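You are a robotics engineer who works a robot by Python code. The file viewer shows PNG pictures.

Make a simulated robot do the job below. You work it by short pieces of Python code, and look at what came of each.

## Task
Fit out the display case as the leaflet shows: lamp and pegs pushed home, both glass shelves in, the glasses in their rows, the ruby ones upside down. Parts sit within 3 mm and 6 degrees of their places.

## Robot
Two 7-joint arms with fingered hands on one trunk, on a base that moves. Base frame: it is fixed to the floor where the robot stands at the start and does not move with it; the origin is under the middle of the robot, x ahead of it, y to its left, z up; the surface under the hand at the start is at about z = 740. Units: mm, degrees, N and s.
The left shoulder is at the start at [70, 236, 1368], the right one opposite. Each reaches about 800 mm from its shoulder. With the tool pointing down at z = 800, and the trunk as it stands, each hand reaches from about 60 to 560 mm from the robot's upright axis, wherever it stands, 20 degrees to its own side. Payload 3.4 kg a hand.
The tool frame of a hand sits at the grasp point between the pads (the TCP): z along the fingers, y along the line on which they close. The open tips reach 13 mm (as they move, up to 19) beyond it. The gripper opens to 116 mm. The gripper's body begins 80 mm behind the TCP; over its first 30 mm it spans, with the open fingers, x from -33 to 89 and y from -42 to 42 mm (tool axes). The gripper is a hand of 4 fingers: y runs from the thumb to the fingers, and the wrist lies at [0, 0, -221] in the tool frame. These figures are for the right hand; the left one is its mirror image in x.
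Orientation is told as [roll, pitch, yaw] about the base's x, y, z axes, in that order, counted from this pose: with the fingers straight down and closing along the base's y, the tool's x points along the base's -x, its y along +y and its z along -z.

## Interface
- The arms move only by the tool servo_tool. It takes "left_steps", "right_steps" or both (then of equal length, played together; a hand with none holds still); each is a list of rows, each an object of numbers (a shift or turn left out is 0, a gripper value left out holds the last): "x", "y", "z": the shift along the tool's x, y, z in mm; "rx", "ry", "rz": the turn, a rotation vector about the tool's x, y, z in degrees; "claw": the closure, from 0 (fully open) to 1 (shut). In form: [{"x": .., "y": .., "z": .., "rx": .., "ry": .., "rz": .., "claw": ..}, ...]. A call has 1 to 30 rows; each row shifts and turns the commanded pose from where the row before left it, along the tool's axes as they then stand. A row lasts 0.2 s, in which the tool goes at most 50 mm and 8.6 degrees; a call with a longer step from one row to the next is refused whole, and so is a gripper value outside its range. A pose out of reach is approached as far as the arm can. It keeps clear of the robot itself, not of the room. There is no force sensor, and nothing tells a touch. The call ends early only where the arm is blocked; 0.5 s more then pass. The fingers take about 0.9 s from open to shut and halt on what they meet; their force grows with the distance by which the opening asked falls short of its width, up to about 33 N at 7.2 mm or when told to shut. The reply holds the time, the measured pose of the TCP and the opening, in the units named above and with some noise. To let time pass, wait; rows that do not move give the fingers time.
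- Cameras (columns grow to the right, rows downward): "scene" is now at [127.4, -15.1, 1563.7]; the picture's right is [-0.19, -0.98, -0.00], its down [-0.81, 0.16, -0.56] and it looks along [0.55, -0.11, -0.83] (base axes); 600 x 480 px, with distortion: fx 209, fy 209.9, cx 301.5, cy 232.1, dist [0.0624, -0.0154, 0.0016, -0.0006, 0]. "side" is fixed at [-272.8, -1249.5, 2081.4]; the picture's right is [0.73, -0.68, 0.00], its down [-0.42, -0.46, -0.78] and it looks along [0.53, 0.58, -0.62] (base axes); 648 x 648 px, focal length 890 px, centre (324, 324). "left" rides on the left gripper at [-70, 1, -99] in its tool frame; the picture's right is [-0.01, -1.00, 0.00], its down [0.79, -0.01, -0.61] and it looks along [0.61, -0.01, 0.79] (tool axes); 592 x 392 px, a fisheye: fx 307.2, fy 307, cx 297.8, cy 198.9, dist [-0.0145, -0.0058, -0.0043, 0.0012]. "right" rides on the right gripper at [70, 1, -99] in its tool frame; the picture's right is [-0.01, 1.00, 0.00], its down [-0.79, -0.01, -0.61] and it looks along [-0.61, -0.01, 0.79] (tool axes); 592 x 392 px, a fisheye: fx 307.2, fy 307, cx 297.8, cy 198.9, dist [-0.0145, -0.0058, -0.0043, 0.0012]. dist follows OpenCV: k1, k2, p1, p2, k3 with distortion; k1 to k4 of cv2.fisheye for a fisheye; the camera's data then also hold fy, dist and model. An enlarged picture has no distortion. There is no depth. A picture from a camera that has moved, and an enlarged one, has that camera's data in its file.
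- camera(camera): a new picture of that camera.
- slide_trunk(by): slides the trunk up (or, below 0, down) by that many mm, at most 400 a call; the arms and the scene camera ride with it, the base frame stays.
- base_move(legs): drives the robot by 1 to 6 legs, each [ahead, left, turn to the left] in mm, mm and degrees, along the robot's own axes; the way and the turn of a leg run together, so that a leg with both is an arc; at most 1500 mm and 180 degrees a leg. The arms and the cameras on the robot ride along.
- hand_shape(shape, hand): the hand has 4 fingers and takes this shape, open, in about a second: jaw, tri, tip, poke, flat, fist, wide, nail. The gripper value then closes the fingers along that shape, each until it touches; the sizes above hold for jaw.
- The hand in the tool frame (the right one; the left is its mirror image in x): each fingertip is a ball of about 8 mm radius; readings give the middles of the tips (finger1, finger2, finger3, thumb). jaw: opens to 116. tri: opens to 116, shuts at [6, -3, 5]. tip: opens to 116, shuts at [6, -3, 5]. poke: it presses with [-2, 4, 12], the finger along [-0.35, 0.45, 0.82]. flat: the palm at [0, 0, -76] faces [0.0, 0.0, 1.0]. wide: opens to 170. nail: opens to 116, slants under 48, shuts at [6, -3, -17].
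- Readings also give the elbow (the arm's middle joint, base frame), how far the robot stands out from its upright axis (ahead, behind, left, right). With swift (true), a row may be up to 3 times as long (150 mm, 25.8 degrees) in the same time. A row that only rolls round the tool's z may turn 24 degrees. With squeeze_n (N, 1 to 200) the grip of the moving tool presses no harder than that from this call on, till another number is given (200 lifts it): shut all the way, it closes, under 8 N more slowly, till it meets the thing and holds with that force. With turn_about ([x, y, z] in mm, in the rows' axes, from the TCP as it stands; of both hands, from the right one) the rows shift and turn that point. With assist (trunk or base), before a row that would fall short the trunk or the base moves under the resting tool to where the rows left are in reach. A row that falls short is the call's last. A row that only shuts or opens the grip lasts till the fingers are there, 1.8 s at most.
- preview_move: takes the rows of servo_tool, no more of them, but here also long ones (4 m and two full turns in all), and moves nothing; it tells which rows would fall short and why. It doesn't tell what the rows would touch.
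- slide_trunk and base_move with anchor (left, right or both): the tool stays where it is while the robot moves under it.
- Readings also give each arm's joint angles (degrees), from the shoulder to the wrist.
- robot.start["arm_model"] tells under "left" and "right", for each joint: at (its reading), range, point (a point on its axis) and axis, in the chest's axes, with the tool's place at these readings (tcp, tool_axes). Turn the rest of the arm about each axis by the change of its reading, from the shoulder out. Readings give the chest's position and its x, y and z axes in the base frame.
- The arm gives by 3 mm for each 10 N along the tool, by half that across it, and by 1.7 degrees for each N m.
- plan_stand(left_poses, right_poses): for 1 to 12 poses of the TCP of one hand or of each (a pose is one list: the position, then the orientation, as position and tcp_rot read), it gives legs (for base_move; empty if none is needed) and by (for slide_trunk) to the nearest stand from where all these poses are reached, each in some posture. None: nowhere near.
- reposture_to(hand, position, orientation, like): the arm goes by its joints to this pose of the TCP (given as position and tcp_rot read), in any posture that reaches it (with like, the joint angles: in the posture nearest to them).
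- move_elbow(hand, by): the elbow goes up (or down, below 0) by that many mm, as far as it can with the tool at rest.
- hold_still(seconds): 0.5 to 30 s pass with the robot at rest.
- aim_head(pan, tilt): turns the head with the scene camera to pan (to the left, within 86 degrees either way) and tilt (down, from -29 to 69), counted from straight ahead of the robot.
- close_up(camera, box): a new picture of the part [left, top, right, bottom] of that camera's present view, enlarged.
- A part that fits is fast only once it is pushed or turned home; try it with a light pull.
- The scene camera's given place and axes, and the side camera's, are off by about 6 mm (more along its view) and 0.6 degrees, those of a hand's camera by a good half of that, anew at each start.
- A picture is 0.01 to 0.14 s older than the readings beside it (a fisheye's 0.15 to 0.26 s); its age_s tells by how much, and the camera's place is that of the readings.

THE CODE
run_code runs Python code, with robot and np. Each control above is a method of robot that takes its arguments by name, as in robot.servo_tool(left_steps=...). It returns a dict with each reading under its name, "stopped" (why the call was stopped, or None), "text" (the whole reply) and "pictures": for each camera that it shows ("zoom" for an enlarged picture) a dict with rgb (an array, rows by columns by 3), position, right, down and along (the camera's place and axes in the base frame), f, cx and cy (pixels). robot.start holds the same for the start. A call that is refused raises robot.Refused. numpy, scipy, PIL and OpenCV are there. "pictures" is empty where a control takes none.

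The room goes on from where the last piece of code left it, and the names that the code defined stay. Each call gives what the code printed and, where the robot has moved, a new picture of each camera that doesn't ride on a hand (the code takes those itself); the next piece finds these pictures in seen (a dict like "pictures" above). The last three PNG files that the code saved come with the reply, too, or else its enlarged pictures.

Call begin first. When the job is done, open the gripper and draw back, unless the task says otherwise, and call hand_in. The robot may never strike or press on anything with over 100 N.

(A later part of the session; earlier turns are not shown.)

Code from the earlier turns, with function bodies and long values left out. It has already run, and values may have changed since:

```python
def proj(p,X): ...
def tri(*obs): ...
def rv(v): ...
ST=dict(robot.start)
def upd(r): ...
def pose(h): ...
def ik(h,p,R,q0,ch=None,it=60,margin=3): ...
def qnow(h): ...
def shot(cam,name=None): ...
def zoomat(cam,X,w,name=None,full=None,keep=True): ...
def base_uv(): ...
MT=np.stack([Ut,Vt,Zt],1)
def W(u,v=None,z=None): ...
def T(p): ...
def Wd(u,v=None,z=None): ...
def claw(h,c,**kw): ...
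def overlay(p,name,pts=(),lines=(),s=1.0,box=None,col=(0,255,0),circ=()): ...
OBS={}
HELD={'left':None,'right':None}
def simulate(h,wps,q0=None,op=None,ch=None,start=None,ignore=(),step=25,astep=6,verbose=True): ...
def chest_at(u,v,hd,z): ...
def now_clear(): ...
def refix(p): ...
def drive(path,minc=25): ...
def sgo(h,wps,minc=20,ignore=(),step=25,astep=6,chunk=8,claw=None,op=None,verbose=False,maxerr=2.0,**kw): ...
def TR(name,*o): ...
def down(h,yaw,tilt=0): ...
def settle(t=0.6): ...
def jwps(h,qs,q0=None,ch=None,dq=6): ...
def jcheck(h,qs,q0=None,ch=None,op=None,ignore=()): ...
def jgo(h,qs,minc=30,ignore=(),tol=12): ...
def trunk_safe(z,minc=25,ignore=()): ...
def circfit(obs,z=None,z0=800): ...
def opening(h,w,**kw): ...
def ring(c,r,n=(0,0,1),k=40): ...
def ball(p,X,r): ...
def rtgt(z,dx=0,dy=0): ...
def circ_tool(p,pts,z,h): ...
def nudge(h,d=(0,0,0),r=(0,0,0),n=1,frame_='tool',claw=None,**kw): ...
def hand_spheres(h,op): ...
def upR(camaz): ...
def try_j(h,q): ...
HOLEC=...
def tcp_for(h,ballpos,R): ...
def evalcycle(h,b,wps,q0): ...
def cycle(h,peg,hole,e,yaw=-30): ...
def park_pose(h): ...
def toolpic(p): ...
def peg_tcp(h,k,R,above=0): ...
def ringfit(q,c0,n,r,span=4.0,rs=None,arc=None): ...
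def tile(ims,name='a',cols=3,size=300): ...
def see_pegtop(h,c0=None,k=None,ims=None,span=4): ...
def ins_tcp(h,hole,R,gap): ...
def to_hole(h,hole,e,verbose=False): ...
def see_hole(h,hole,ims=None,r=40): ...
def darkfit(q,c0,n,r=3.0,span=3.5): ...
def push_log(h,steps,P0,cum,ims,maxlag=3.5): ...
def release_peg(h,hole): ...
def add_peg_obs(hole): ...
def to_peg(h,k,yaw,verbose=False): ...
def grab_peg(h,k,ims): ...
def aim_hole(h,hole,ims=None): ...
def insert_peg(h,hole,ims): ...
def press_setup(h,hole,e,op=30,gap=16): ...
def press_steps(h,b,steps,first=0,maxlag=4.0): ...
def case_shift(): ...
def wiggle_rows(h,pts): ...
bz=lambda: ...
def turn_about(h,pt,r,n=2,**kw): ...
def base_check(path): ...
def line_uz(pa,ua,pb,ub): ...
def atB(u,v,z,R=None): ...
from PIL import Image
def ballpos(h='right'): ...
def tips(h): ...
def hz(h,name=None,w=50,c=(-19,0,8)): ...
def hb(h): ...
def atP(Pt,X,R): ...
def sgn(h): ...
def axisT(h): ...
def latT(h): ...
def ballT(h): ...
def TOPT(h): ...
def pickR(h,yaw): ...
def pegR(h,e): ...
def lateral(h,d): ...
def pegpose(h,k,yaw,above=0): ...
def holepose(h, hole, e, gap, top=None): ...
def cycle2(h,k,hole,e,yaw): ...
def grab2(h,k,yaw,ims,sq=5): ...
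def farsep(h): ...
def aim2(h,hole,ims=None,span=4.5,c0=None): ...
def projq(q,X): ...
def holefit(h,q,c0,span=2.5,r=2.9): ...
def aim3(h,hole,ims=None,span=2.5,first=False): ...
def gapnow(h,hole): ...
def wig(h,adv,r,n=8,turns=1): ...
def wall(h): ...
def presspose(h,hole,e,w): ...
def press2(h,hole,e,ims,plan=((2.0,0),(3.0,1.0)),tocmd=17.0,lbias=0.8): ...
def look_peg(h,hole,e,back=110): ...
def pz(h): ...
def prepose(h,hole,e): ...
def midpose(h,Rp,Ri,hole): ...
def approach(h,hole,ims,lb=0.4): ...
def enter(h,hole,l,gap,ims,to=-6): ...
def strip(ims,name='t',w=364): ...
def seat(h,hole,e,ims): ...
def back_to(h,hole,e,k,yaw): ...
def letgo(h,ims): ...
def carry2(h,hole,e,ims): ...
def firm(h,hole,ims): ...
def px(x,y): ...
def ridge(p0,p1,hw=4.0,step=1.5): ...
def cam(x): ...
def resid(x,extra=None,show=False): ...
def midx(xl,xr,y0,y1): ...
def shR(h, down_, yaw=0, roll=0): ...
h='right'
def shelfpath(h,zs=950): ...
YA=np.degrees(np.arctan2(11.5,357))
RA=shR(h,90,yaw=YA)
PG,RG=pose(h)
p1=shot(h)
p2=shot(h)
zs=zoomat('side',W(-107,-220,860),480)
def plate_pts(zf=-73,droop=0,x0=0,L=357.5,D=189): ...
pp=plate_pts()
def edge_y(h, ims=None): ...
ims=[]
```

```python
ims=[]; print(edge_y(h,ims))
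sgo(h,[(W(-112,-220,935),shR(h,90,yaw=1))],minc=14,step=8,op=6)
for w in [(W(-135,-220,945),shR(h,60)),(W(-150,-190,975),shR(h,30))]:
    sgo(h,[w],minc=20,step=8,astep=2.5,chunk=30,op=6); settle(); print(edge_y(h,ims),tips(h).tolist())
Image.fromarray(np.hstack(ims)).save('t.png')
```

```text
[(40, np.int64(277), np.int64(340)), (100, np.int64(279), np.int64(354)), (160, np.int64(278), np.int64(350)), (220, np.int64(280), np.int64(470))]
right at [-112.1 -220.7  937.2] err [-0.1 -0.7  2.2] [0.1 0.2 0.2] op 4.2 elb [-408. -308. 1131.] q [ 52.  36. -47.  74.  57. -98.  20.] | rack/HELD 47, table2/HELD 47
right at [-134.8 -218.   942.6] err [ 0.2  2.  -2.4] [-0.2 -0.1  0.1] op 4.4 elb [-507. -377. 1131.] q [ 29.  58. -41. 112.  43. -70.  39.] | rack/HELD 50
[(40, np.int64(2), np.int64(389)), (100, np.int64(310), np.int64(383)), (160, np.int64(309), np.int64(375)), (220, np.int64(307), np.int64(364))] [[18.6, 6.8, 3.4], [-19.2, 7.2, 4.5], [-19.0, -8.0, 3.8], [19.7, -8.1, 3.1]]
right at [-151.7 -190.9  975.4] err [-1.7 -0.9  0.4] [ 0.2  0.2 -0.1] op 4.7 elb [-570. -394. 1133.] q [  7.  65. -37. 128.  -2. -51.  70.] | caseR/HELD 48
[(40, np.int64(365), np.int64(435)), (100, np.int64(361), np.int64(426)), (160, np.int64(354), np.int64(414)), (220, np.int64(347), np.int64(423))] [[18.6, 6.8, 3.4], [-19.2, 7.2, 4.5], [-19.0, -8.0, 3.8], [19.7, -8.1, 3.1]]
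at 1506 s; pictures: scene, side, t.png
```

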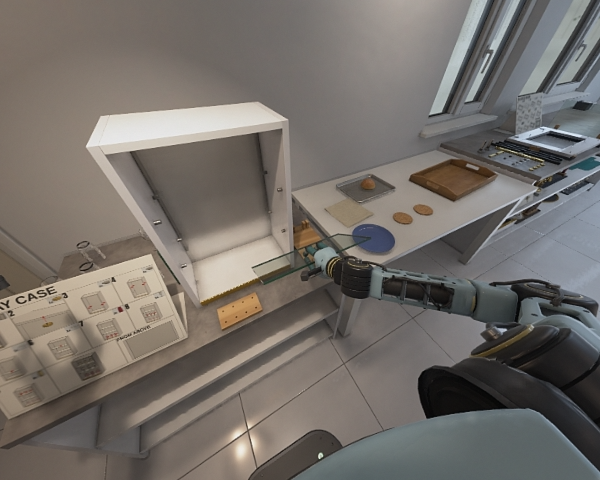

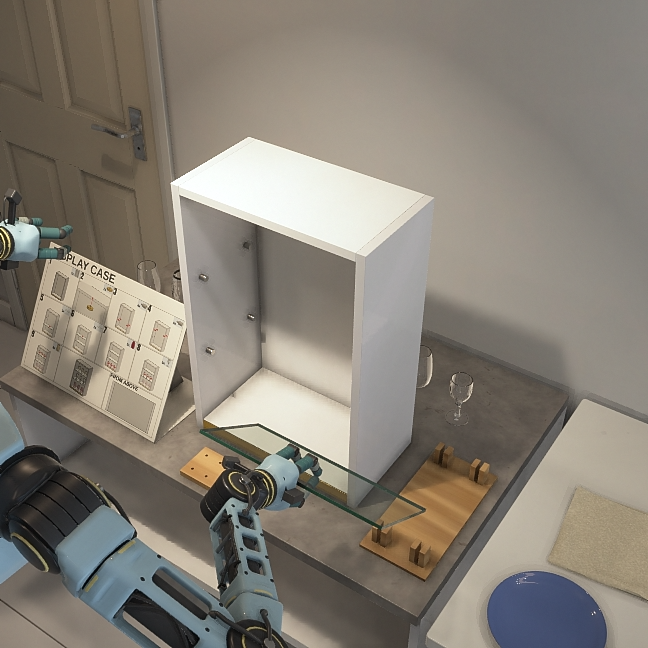

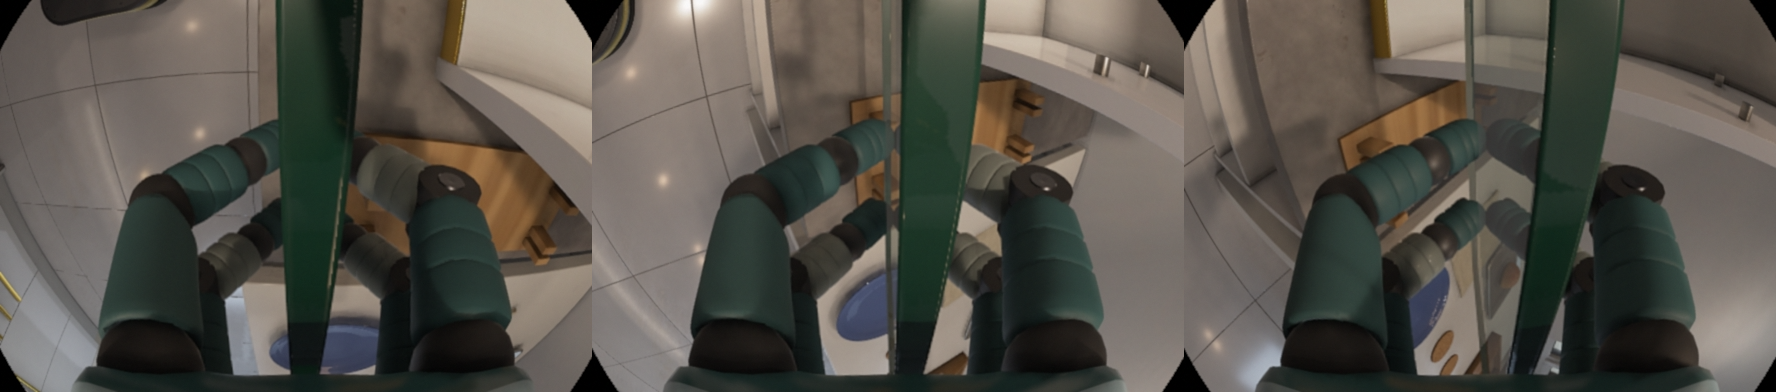

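```python
pp=plate_pts(droop=7); HELD[h]=(pp,np.full(len(pp),3.0))
def shelfR(h,droop,roll=0,yaw=0):
    # plate level in u, rolled about the case's u axis
    return MT@rv([0,0,yaw])@rv([roll,0,0])@MT.T@shR(h,-droop)
bu,bv,bh=base_uv()
for cz in (1260,1160):
    ch=chest_at(bu,bv,bh,cz); st=(pose(h)[0],pose(h)[1]); q0,e=ik(h,*st,qnow(h),ch); print(cz,np.round(q0),e)
    for roll in (10,-10):
        r=simulate(h,[(W(-165,-100,1000),shelfR(h,3)),(W(-150,0,1000),shelfR(h,7,roll)),(W(85,0,1000),shelfR(h,7,roll)),(W(85,0,955),shelfR(h,7))],q0=q0,start=st,ch=ch,op=6)
```

```text
1260 [  8.  63. -38. 127.  -1. -50.  69.] 0.00035277871764345214
  sim [-165. -100. 1000.] ikerr 0.0 dq 12 [ -5.  39. -42. 118. -74. -46.  98.] elb [-604. -308. 1034.] | caseR/HELD 45, pegRfl/HELD 75
  sim [-150.   -0. 1000.] ikerr 0.0 dq 4 [  2.  19. -51. 105. -85. -51. 104.] elb [-574. -221.  995.] | caseR/HELD 31, caseL/HELD 31, pegRfl/HELD 64
  sim [  85.   -0. 1000.] ikerr 0.0 dq 14 [ 45.  -4. -52.  36. -92. -38. 138.] elb [-390. -121. 1083.] | caseR/HELD 1, caseB/HELD 2, caseL/HELD 2, pegRbl/HELD 22
  sim [ 85.  -0. 955.] ikerr 15.8 dq 16 [  53.  -15.  -63.    5. -102.  -44.  156.] elb [-378.  -69. 1118.] | caseR/HELD -1, caseL/HELD -1, caseB/HELD 2, pegRbl/HELD 8
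  sim [-165. -100. 1000.] ikerr 0.0 dq 12 [ -5.  39. -42. 118. -74. -46.  98.] elb [-604. -308. 1034.] | caseR/HELD 45, pegRfl/HELD 75
  sim [-150.   -0. 1000.] ikerr 0.0 dq 4 [  3.  22. -52. 106. -83. -50.  85.] elb [-569. -234.  999.] | caseL/HELD 31, caseR/HELD 31, pegLfl/HELD 64, leaf/HELD 78
  sim [  85.   -0. 1000.] ikerr 0.0 dq 13 [ 45.  -2. -54.  38. -92. -37. 120.] elb [-390. -132. 1081.] | caseL/HELD 1, caseB/HELD 2, caseR/HELD 2, pegLbl/HELD 22
  sim [ 85.  -0. 955.] ikerr 15.8 dq 19 [  53.  -15.  -64.    5. -102.  -44.  156.] elb [-378.  -69. 1117.] | caseR/HELD -1, caseL/HELD -1, caseB/HELD 2, pegRbl/HELD 8
1160 [ 18.  70. -32. 137.  19. -60.  63.] 0.007946049160528474
  sim [-165. -100. 1000.] ikerr 0.0 dq 12 [  5.  47. -44. 134. -51. -56.  81.] elb [-569. -343.  964.] | caseR/HELD 45, pegRfl/HELD 75
  sim [-150.   -0. 1000.] ikerr 0.0 dq 5 [ 11.  23. -54. 121. -64. -59.  84.] elb [-535. -243.  909.] | caseR/HELD 31, caseL/HELD 31, pegRfl/HELD 64
  sim [  85.   -0. 1000.] ikerr 0.0 dq 9 [ 44.   3. -47.  62. -64. -37. 103.] elb [-392. -159.  978.] | caseR/HELD 1, caseB/HELD 2, caseL/HELD 2, pegRbl/HELD 22
  sim [ 85.  -0. 955.] ikerr 0.0 dq 5 [ 45.   3. -52.  54. -73. -37. 108.] elb [-392. -156.  978.] | caseR/HELD -1, caseL/HELD -1, caseB/HELD 2, pegRbl/HELD 8
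  sim [-165. -100. 1000.] ikerr 0.0 dq 12 [  5.  47. -44. 134. -51. -56.  81.] elb [-569. -343.  964.] | caseR/HELD 45, pegRfl/HELD 75
  sim [-150.   -0. 1000.] ikerr 0.0 dq 4 [ 15.  27. -57. 122. -61. -60.  67.] elb [-524. -262.  919.] | caseL/HELD 31, caseR/HELD 31, pegLfl/HELD 64, leaf/HELD 78
  sim [  85.   -0. 1000.] ikerr 0.0 dq 9 [ 46.   6. -51.  64. -61. -36.  85.] elb [-389. -172.  982.] | caseL/HELD 1, caseB/HELD 2, caseR/HELD 2, pegLbl/HELD 22
  sim [ 85.  -0. 955.] ikerr 0.0 dq 12 [ 44.   3. -52.  54. -74. -36. 108.] elb [-393. -155.  977.] | caseR/HELD -1, caseL/HELD -1, caseB/HELD 2, pegRbl/HELD 8
at 1506 s; pictures: none, as the robot has not moved
```

```python
sgo(h,[(W(-165,-130,1090),shelfR(h,3))],minc=20,step=8,astep=2.5,chunk=30,op=6)
trunk_safe(1160,minc=15)
sgo(h,[(W(-150,0,1000),shelfR(h,7))],minc=20,step=8,astep=2.5,chunk=30,op=6)
upd(robot.aim_head(pan=-8,tilt=35)); settle()
p=shot(h,'r0'); print(tips(h).tolist())
def plate_corners(h,droop=7,x0=0,zf=-73,L=357.5,D=189,yawp=0,y0=-0.5):
    P,R=pose(h); t=np.radians(droop); Rp=rv([droop,0,0])@rv([0,yawp,0])
    return {k:P+R@(np.array([0,y0,4.])+Rp@np.array([x0+sx*L/2,0,zf-4+dz])) for k,sx,dz in(('nl',sgn(h),0),('fl',sgn(h),D),('nr',-sgn(h),0),('fr',-sgn(h),D))}
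CC=plate_corners(h); print({k:T(v) for k,v in CC.items()})
ims=[]; ZS={}
for cam_ in ('scene','side'):
    for k,c in CC.items():
        z=zoomat(cam_,c,90); ZS[cam_,k]=z
        X,Y=proj(z,c); b=(int(X)-90,int(Y)-90,int(X)+90,int(Y)+90)
        ims.append(overlay(z,None,pts=[c],box=b,s=2.5))
tile(ims,'t',4,450)
```

```text
right at [-164.6 -128.4 1090.5] err [0.4 1.6 0.5] [-0.3 -0.3 -0.2] op 4.7 elb [-587. -360. 1079.] q [ -2.  53. -37. 135. -53. -52.  87.] | caseR/HELD 46
trunk: caseR/rHELD 46, pegRfu/rHELD 78
chest z 1159.1
right at [-152.2   -0.4  998.5] err [-2.2 -0.4 -1.5] [ 0.1 -0.1  0.4] op 4.6 elb [-542. -251.  908.] q [  9.  25. -52. 123. -64. -57.  74.] | caseR/HELD 32, caseL/HELD 34
[[18.6, 7.0, 2.8], [-19.2, 7.2, 4.5], [-19.0, -8.0, 3.8], [19.7, -8.1, 3.1]]
{'nl': array([-226. ,  178.1,  998.4]), 'fl': array([-37. , 178.9, 998.7]), 'nr': array([-224.4, -179.4,  998.4]), 'fr': array([ -35.4, -178.6,  998.7])}
at 1518 s; pictures: scene, side, r0.png, t.png
```

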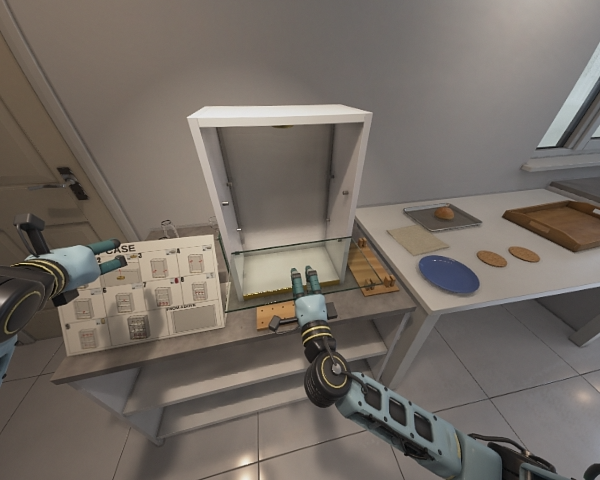

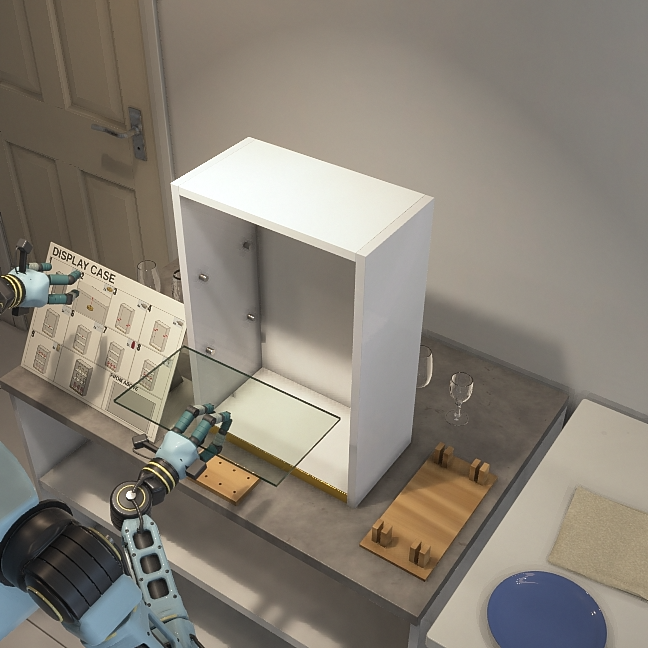

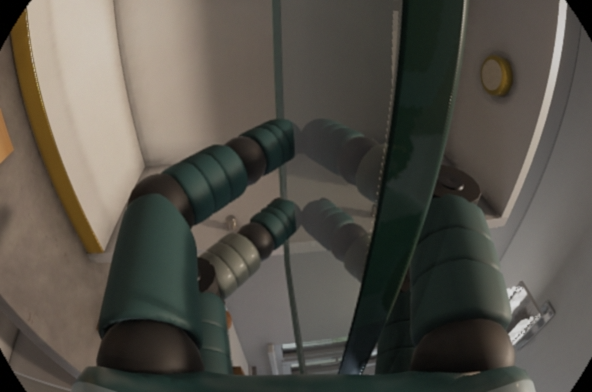

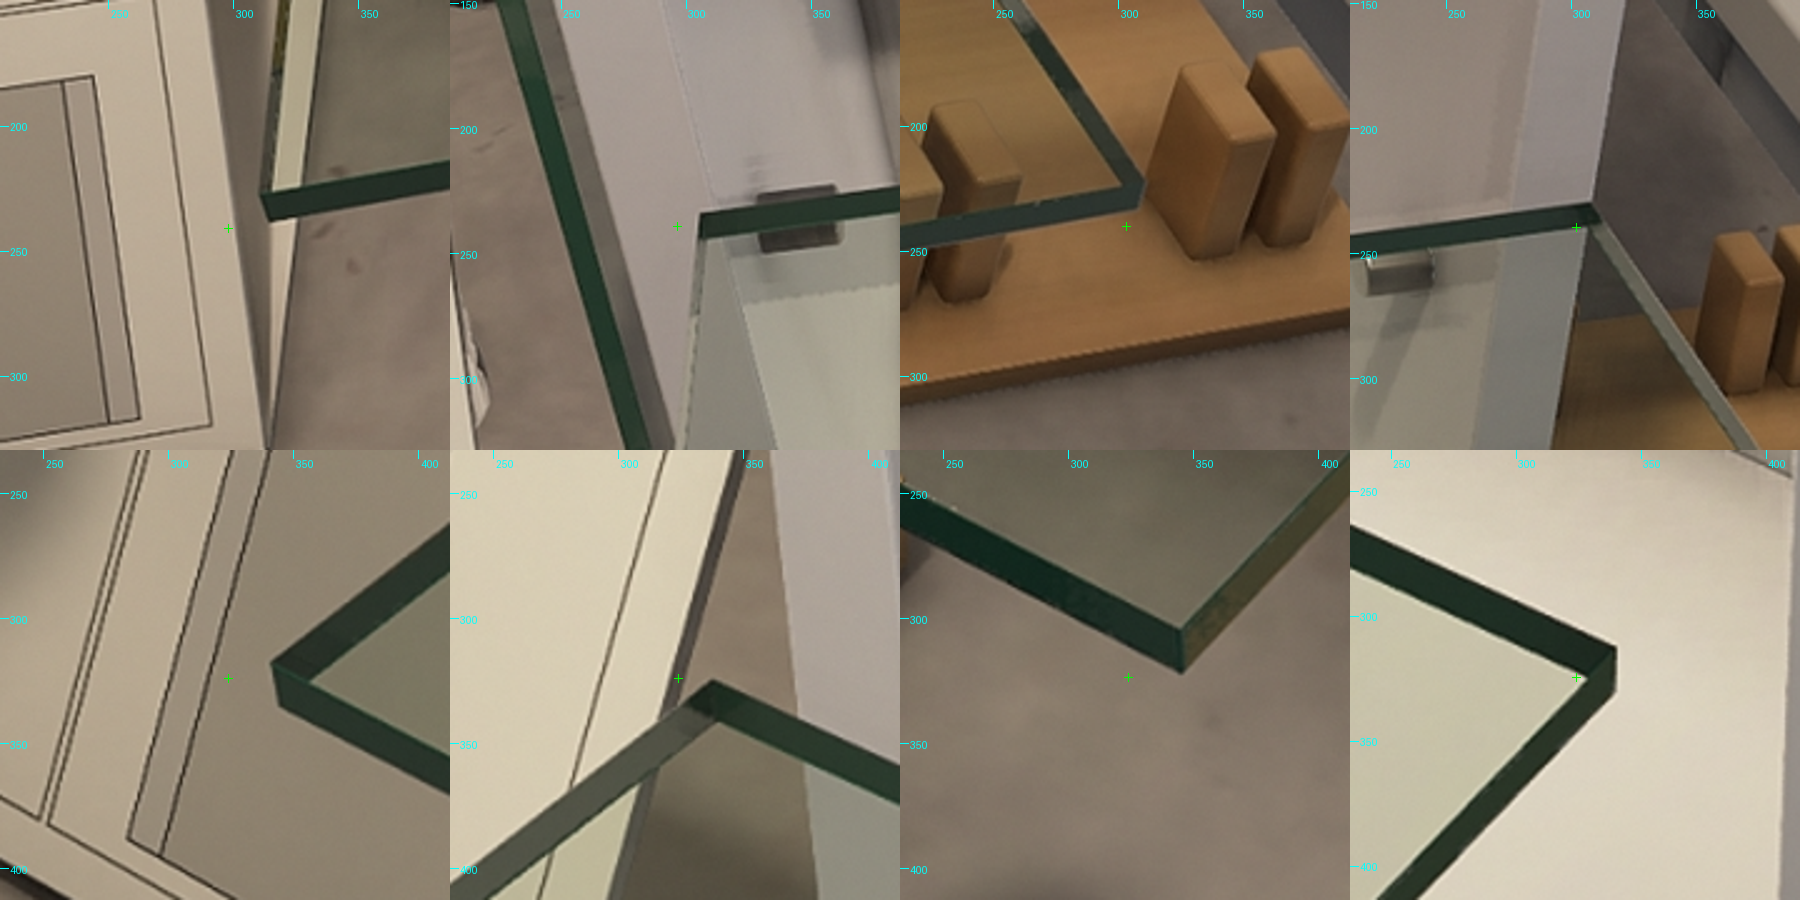

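```python
DD={('scene','nl'):(36,-19.5),('scene','fl'):(22,.5),('scene','nr'):(15.5,-32),('scene','fr'):(17.5,-13),('side','nl'):(46.5,6),('side','fl'):(36.5,22),('side','nr'):(54,-26),('side','fr'):(40,-7.5)}
OB={}
for (c_,k),d in DD.items():
    X,Y=proj(ZS[c_,k],CC[k]); OB[c_,k]=(ZS[c_,k],X+d[0]/2.5,Y+d[1]/2.5)
P,Rn=pose(h)
for k in CC:
    r=tri(OB['scene',k],OB['side',k]); r0=r[0] if isinstance(r,tuple) else r
    print(k,'tri',T(r0),r[1] if isinstance(r,tuple) else '','tool',Rn.T@(r0-P))
ims=[]
def peg_lines(hole):
    c=HOLEC[hole]; s=np.sign(c[1]); n=Wd(0,1,0)
    return [ring(W(c),6,n=n),ring(W(c+[0,-s*14,0]),6,n=n)]
def case_lines():
    L=[]
    for v in (180.6,-180.6,198.3,-198.3): L.append(np.array([W(0,v,z) for z in np.linspace(772,1307,12)]))
    for v in (180.6,-180.6): L.append(np.array([W(205.5,v,z) for z in np.linspace(772,1307,12)]))
    for k in HOLEC: L+=peg_lines(k)
    return L
for cam_,hole in (('scene','Lfl'),('scene','Rfl'),('scene','Lfu'),('scene','Rfu'),('side','Lfl'),('side','Lbl')):
    c=W(HOLEC[hole]); z=zoomat(cam_,c,90); X,Y=proj(z,c); b=(int(X)-110,int(Y)-110,int(X)+110,int(Y)+110)
    ims.append(overlay(z,None,lines=case_lines(),box=b,s=2.5))
tile(ims,'t',3,550)
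```

```text
nl tri [-223.7  174.1  997.9] [0.0, 0.0] tool [174.8   8.1 -70.2]
fl tri [-34.9 175.9 996. ] [0.2, 0.2] tool [175.7 -17.  116.9]
nr tri [-221.1 -182.9 1000.8] [0.2, 0.2] tool [-182.3   10.9  -68.9]
fr tri [ -34.1 -182.2 1000.4] [0.2, 0.2] tool [-182.4  -12.6  116.7]
at 1518 s; pictures: t.png
```

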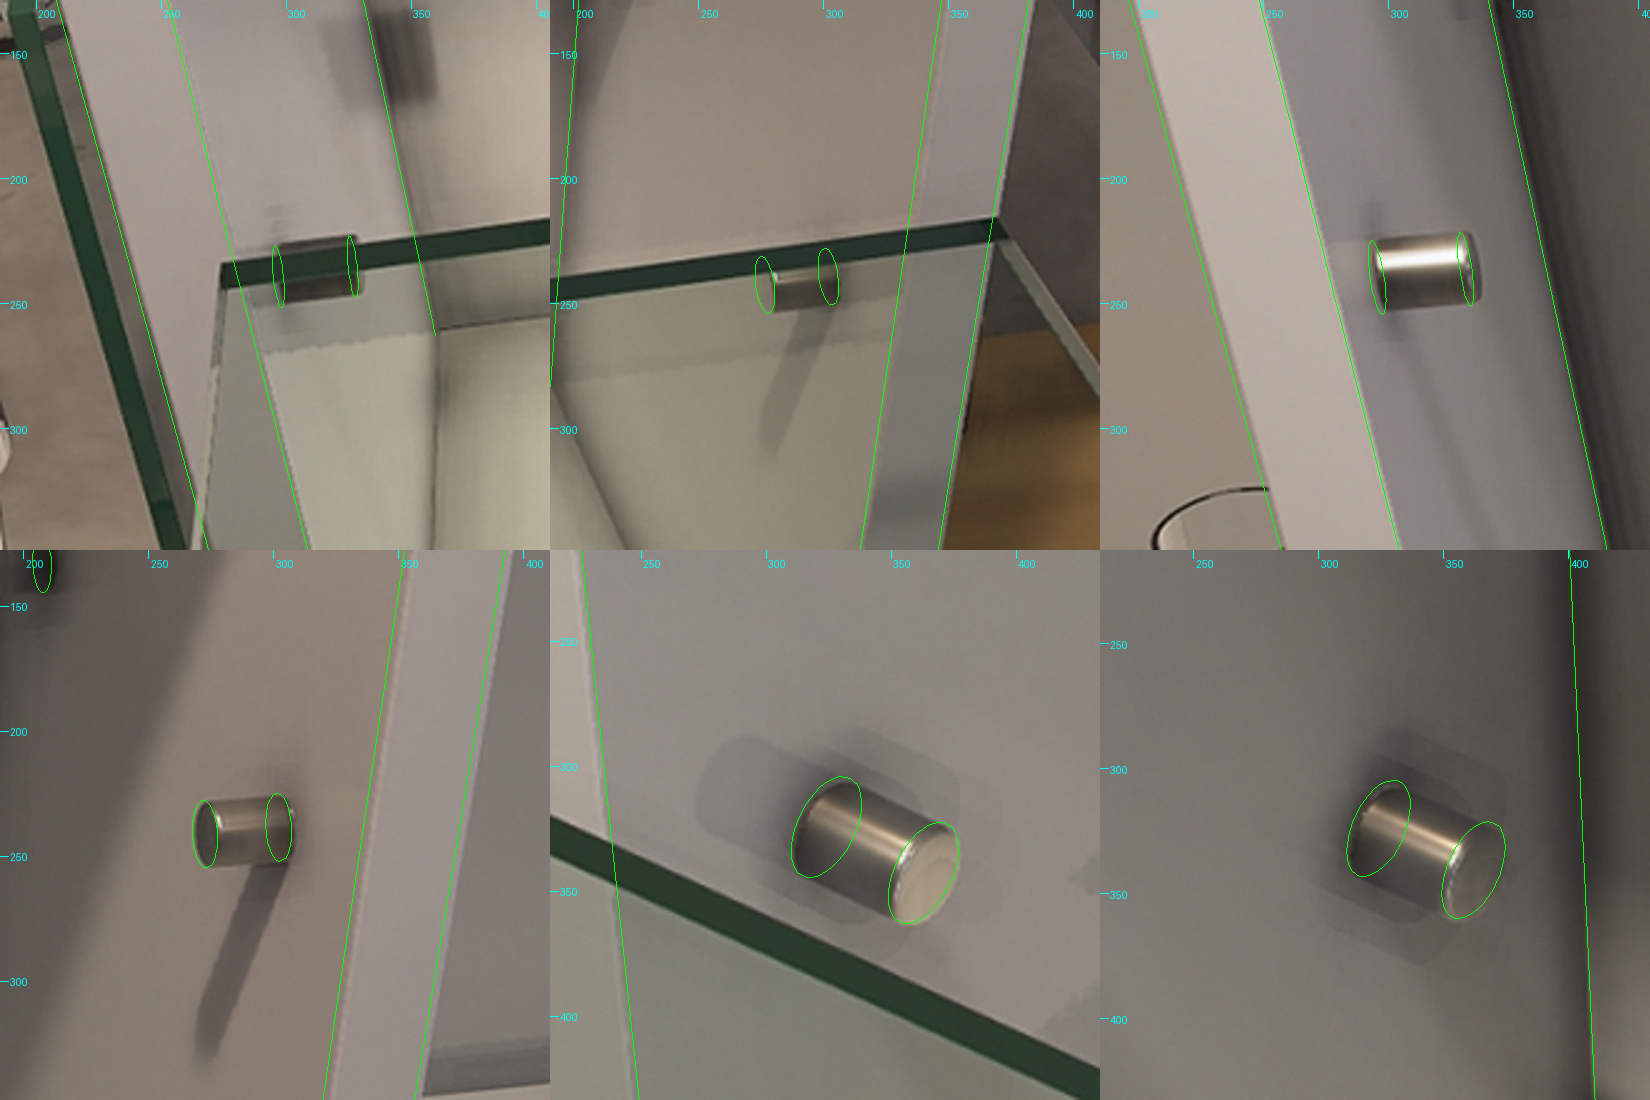

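```python
PL=dict(droop=7.35,x0=-2.9,zf=-70.0,y0=-0.5,roll=-0.55,L=357.6,D=188.6,yawp=0)
def plate_frame(h):
    # plate centre and axes in tool frame: columns = (left, up, forward) of the plate for the right hand
    Rp=rv([0,0,PL['roll']])@rv([PL['droop'],0,0])@rv([0,PL['yawp'],0])
    c=np.array([0,PL['y0'],4.])+Rp@np.array([PL['x0'],0,PL['zf']-4+PL['D']/2])
    return c,Rp
def plate_pose(h,uc,vc,zc,roll=0,pitch=0,yaw=0):
    c,Rp=plate_frame(h)
    Rw=MT@rv([0,0,yaw])@rv([roll,0,0])@rv([0,pitch,0])@MT.T@shR(h,0)
    R=Rw@Rp.T
    return (W(uc,vc,zc)-R@c,R)
def plate_corners(h):
    P,R=pose(h); c,Rp=plate_frame(h)
    return {k:P+R@(c+Rp@np.array([sx*PL['L']/2,0,sz*PL['D']/2])) for k,sx,sz in(('nl',sgn(h),-1),('fl',sgn(h),1),('nr',-sgn(h),-1),('fr',-sgn(h),1))}
def set_held(h):
    c,Rp=plate_frame(h); L,D=PL['L']/2-3,PL['D']/2-3
    pts=[(x,0,z) for x in np.linspace(-L,L,19) for z in (-D,D)]+[(x,0,z) for x in (-L,L) for z in np.linspace(-D,D,25)]
    pp=c+np.array(pts)@Rp.T; HELD[h]=(pp,np.full(len(pp),3.0))
def plate_lines(h):
    P,R=pose(h); c,Rp=plate_frame(h); L=[]
    cs=[(1,-1),(1,1),(-1,1),(-1,-1),(1,-1)]
    for y in (3,-3):
        L.append(np.vstack([np.linspace(*[P+R@(c+Rp@np.array([s[0]*PL['L']/2,y,s[1]*PL['D']/2])) for s in (cs[i],cs[i+1])],12) for i in range(4)]))
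    return L
def look_plate(h,views,lines=None,name='t',half=80,CCs=None):
    CC=plate_corners(h) if CCs is None else CCs; ims=[]; L=plate_lines(h) if lines is None else lines
    print({k:np.round(T(v),1).tolist() for k,v in CC.items()})
    for cam_,k in views:
        c=CC[k]; z=zoomat(cam_,c,90); ZS[cam_,k]=z; X,Y=proj(z,c); b=(int(X)-half,int(Y)-half,int(X)+half,int(Y)+half)
        ims.append(overlay(z,None,lines=L,box=b,s=225/half))
    tile(ims,name,4,450)
print({k:np.round(T(v),1).tolist() for k,v in plate_corners(h).items()})
set_held(h)
sgo(h,[plate_pose(h,-125,0,999,roll=-12)],minc=10,step=8,astep=2.5,chunk=30,op=6)
sgo(h,[plate_pose(h,-98,0,999,roll=-12)],minc=3,step=5,astep=2.5,chunk=30,op=6); settle()
look_plate(h,[('scene',k) for k in('nl','fl','fr','nr')]+[('side',k) for k in('nl','fl','fr','nr')])
```

```text
{'nl': [-222.8, 175.3, 997.1], 'fl': [-34.2, 175.9, 996.3], 'nr': [-221.6, -182.3, 1000.6], 'fr': [-33.0, -181.6, 999.7]}
right at [-148.6    2.7  998.9] err [ 0.8 -0.1  0.5] [ 0.2  0.2 -0.2] op 4.6 elb [-534. -252.  912.] q [ 12.  26. -54. 123. -62. -58.  64.] | caseL/HELD 31, caseR/HELD 31
right at [-121.8    2.5  999.6] err [ 0.6 -0.4  1.2] [-0.  -0.3  0.1] op 4.7 elb [-517. -247.  915.] q [ 15.  24. -53. 118. -61. -55.  65.] | caseR/HELD 7, caseL/HELD 8, pegLfl/HELD 36
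{'nl': [-192.0, 174.3, 962.5], 'fl': [-3.4, 174.8, 963.3], 'nr': [-191.5, -175.4, 1037.1], 'fr': [-2.9, -175.0, 1038.0]}
at 1522 s; pictures: scene, side, t.png
```

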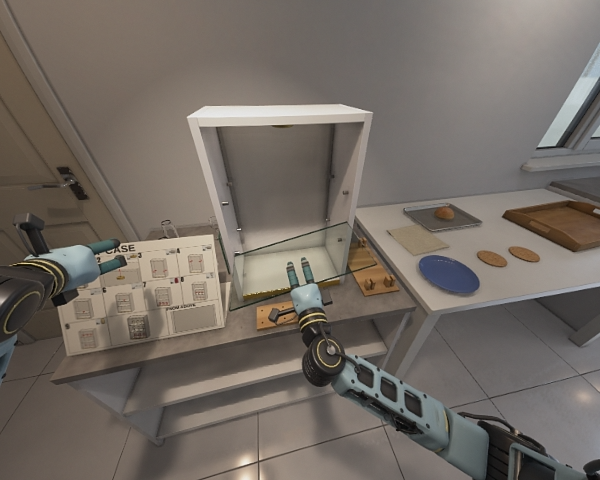

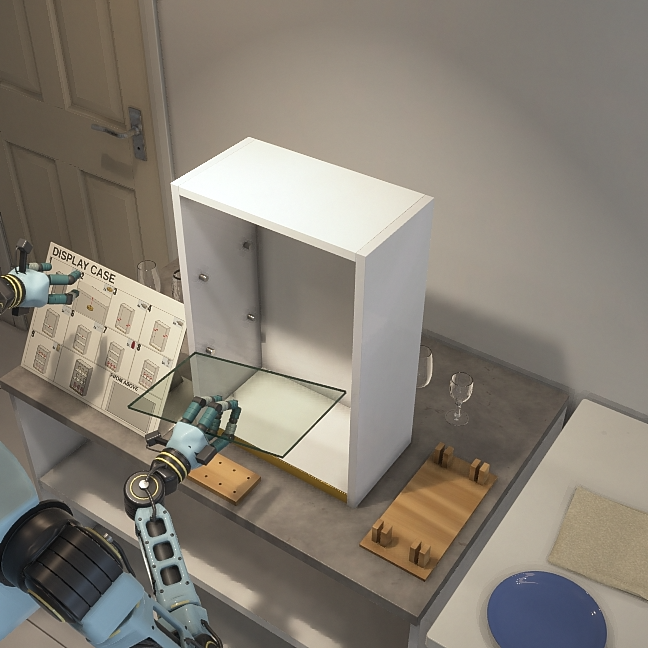

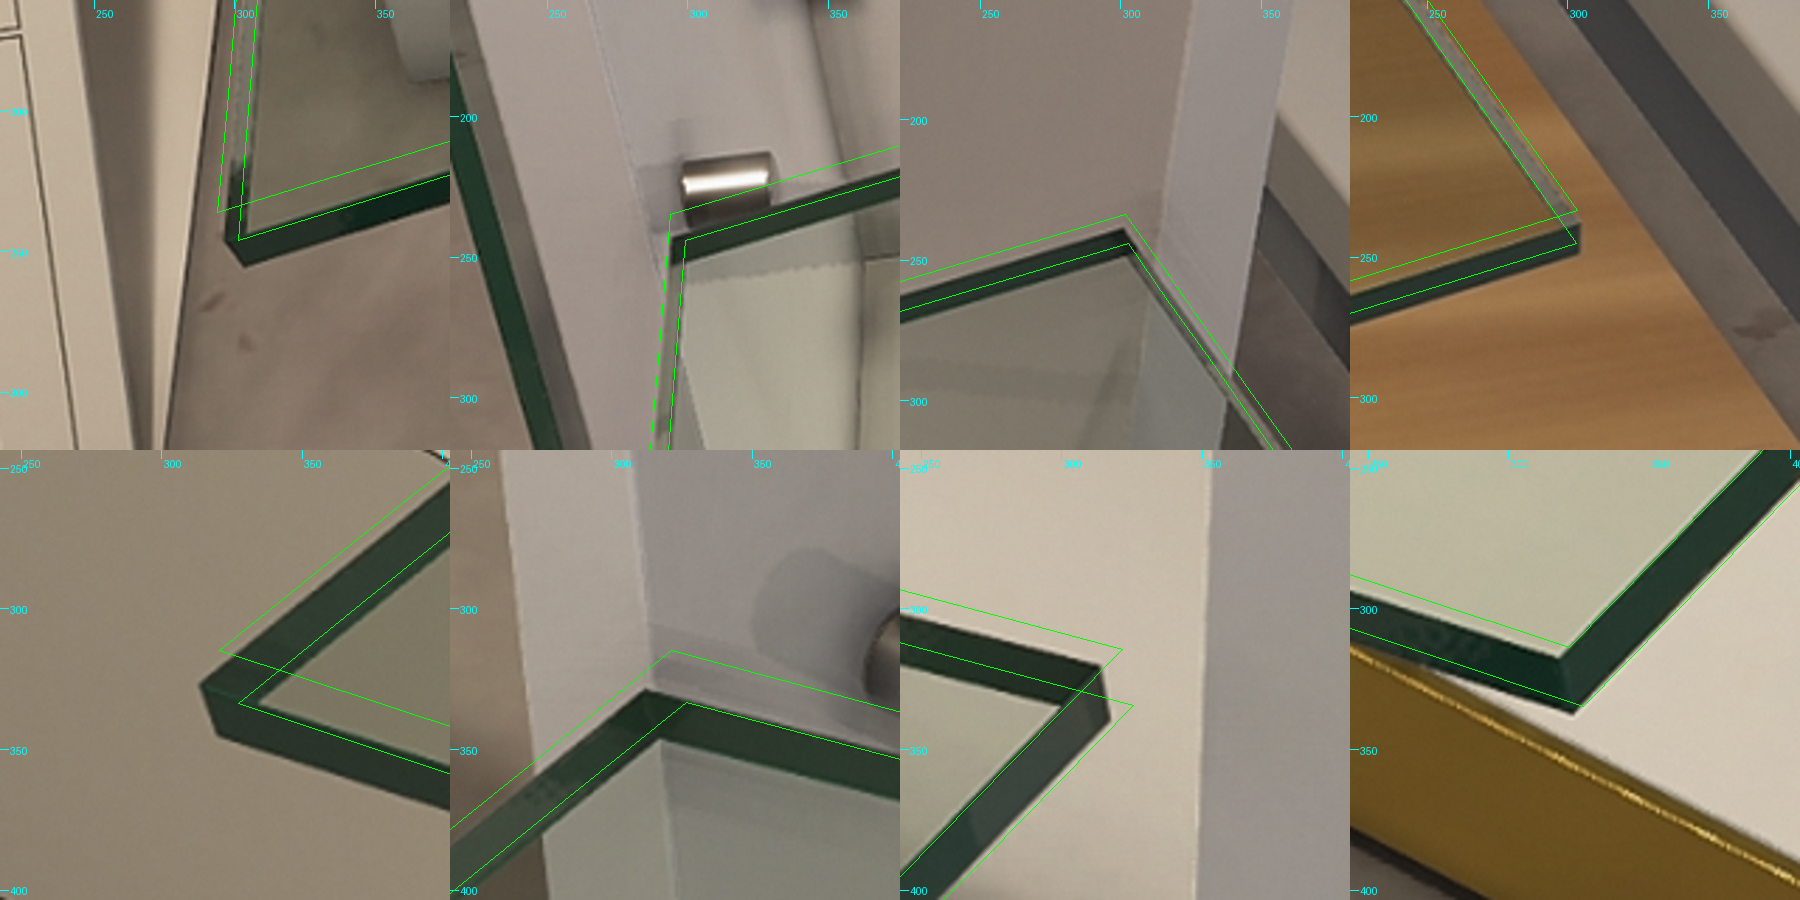

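```python
sgo(h,[plate_pose(h,0,0,1001,roll=-12)],minc=3,step=5,astep=2.5,chunk=30,op=6); print(tips(h).tolist())
sgo(h,[plate_pose(h,103,0,1001,roll=-12)],minc=3,step=5,astep=2.5,chunk=30,op=6); settle(); print(tips(h).tolist())
look_plate(h,[('scene',k) for k in('nl','fl','fr','nr')]+[('side',k) for k in('nl','fl')])
```

```text
right at [-25.9   3.6 999. ] err [-1.6  0.8 -1.4] [-0.  -0.3  0.1] op 5.3 elb [-457. -221.  931.] q [ 27.  18. -50.  98. -56. -46.  69.] | caseL/HELD 5, caseR/HELD 7, pegLfl/HELD 16
[[19.1, 5.7, 3.0], [-19.2, 7.2, 4.5], [-19.0, -8.0, 3.8], [18.5, -9.1, 2.9]]
right at [  77.2    1.9 1000.3] err [-1.4 -1.  -0.1] [-0.1  0.   0.1] op 5.3 elb [-398. -180.  970.] q [ 42.   8. -48.  70. -60. -36.  79.] | caseR/HELD 5, caseL/HELD 7, caseB/HELD 9
[[19.1, 5.7, 3.0], [-19.2, 7.2, 4.5], [-19.0, -8.0, 3.8], [18.5, -9.1, 2.9]]
{'nl': [7.1, 173.5, 963.1], 'fl': [195.7, 173.8, 963.0], 'nr': [7.6, -176.1, 1038.4], 'fr': [196.2, -175.8, 1038.3]}
at 1532 s; pictures: scene, side, t.png
```

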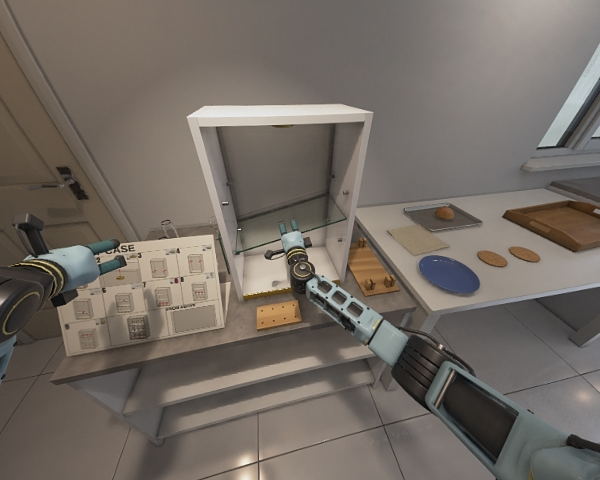

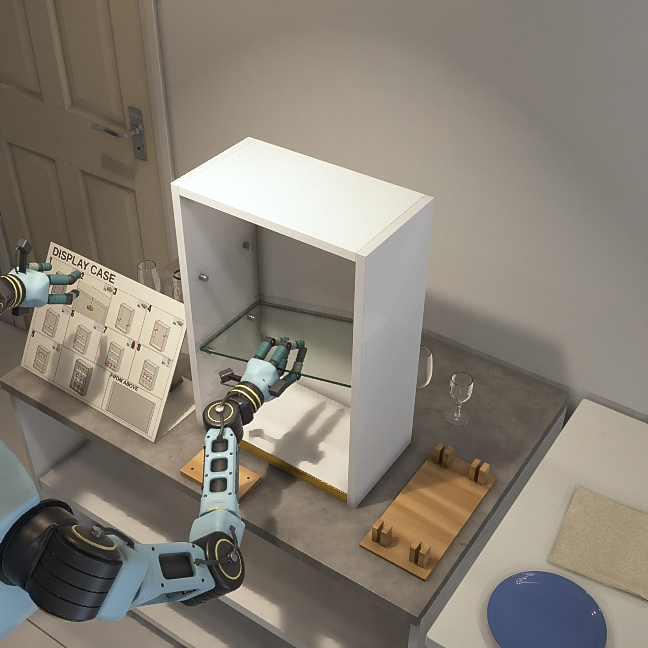

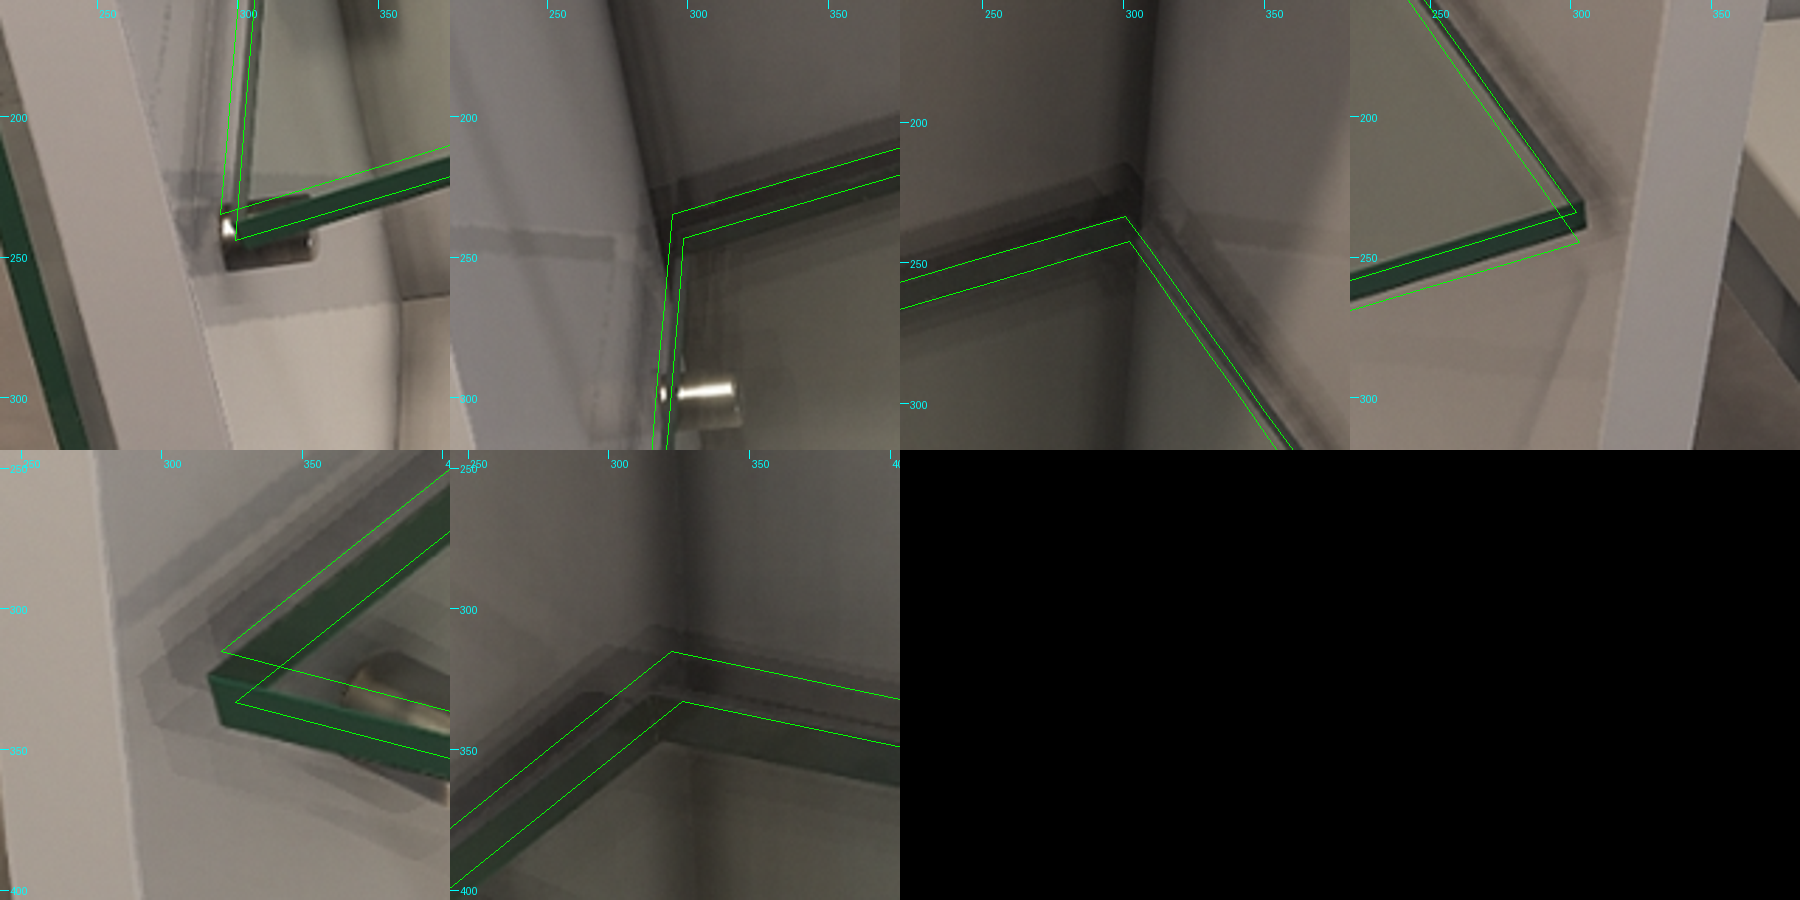

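```python
wps=[plate_pose(h,104,0.3,957+178.8*np.sin(np.radians(r_)),roll=-r_) for r_ in (8,4)]
sgo(h,wps,minc=0.5,step=3,astep=1.0,chunk=30,op=6); settle(); print(tips(h).tolist())
look_plate(h,[('scene',k) for k in('nl','nr')]+[('side',k) for k in('nl','fl')],half=55)
```

```text
right at [ 80.3   4.1 969.5] err [0.6 0.9 0.2] [-0.3  0.2  0.1] op 4.9 elb [-401. -162.  968.] q [ 42.   5. -48.  63. -70. -35.  96.] | caseL/HELD 1, caseR/HELD 3, caseB/HELD 6
[[19.1, 5.7, 3.0], [-19.2, 7.2, 4.5], [-19.0, -8.0, 3.8], [18.5, -9.1, 2.9]]
{'nl': [10.6, 178.2, 956.7], 'fl': [199.2, 178.5, 955.9], 'nr': [11.1, -178.3, 983.8], 'fr': [199.7, -178.1, 983.0]}
at 1536 s; pictures: scene, side, t.png
```

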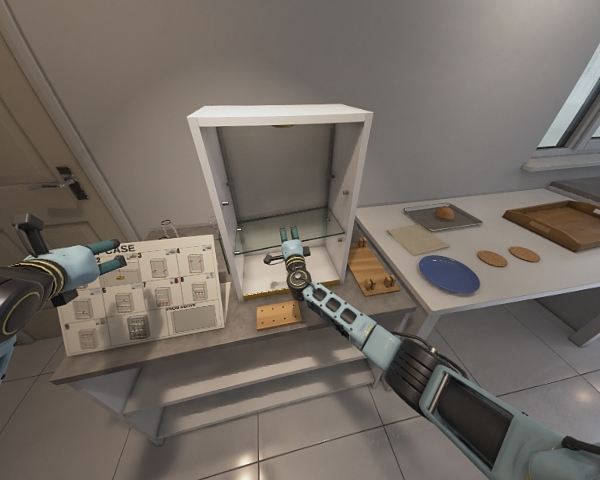

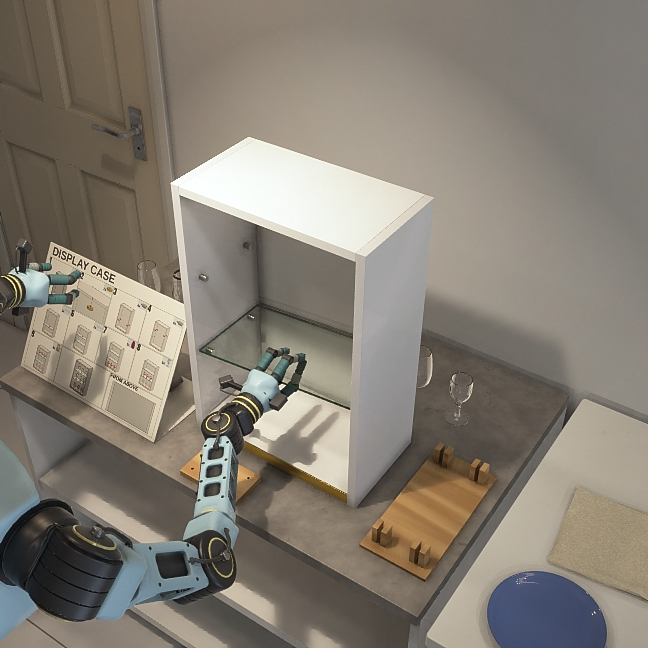

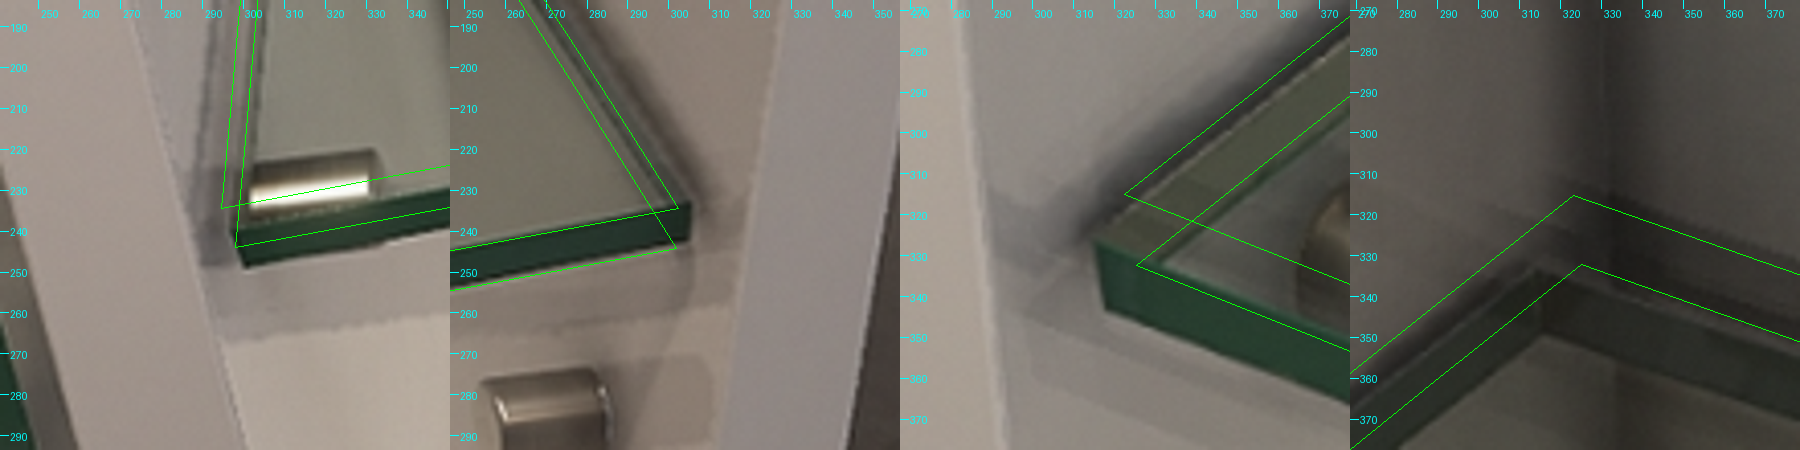

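```python
wps=[plate_pose(h,106,0.3,962,roll=-2,pitch=-0.6),plate_pose(h,107.5,0.3,955,roll=0.5,pitch=-0.8)]
sgo(h,wps,minc=-1,step=2,astep=0.6,chunk=30,op=6); settle(); print(tips(h).tolist())
look_plate(h,[('scene',k) for k in('nl','nr')]+[('side',k) for k in('nl','fl')],half=55,name='t0')
for i in range(3):
    print(nudge(h,(0,0,-2),frame_='case',n=2)); settle(0.5)
print(tips(h).tolist())
look_plate(h,[('scene',k) for k in('nl','nr')]+[('side',k) for k in('nl','fl')],half=55)
```

```text
right at [ 82.4   3.3 954.5] err [-0.8  0.1 -0.2] [ 0.2 -0.  -0. ] op 4.9 elb [-398. -156.  969.] q [ 42.   3. -50.  57. -77. -37. 109.] | caseL/HELD 1, caseR/HELD 2, pegRfl/HELD 4
[[19.1, 5.7, 3.0], [-19.2, 7.2, 4.5], [-19.0, -8.0, 3.8], [18.5, -9.1, 2.9]]
{'nl': [12.4, 179.0, 955.4], 'fl': [201.0, 178.9, 958.2], 'nr': [12.3, -178.5, 951.3], 'fr': [200.9, -178.7, 954.1]}
[-0.2  0.2 -0.6]
[ 1.9  0.5 -2.6]
[ 0.6 -0.4 -2.8]
[[19.1, 5.7, 3.0], [-19.2, 7.2, 4.5], [-19.0, -8.0, 3.8], [18.5, -9.1, 2.9]]
{'nl': [14.7, 179.1, 949.4], 'fl': [203.3, 179.0, 952.2], 'nr': [14.6, -178.4, 945.3], 'fr': [203.1, -178.6, 948.1]}
at 1542 s; pictures: scene, side, t0.png, t.png
```

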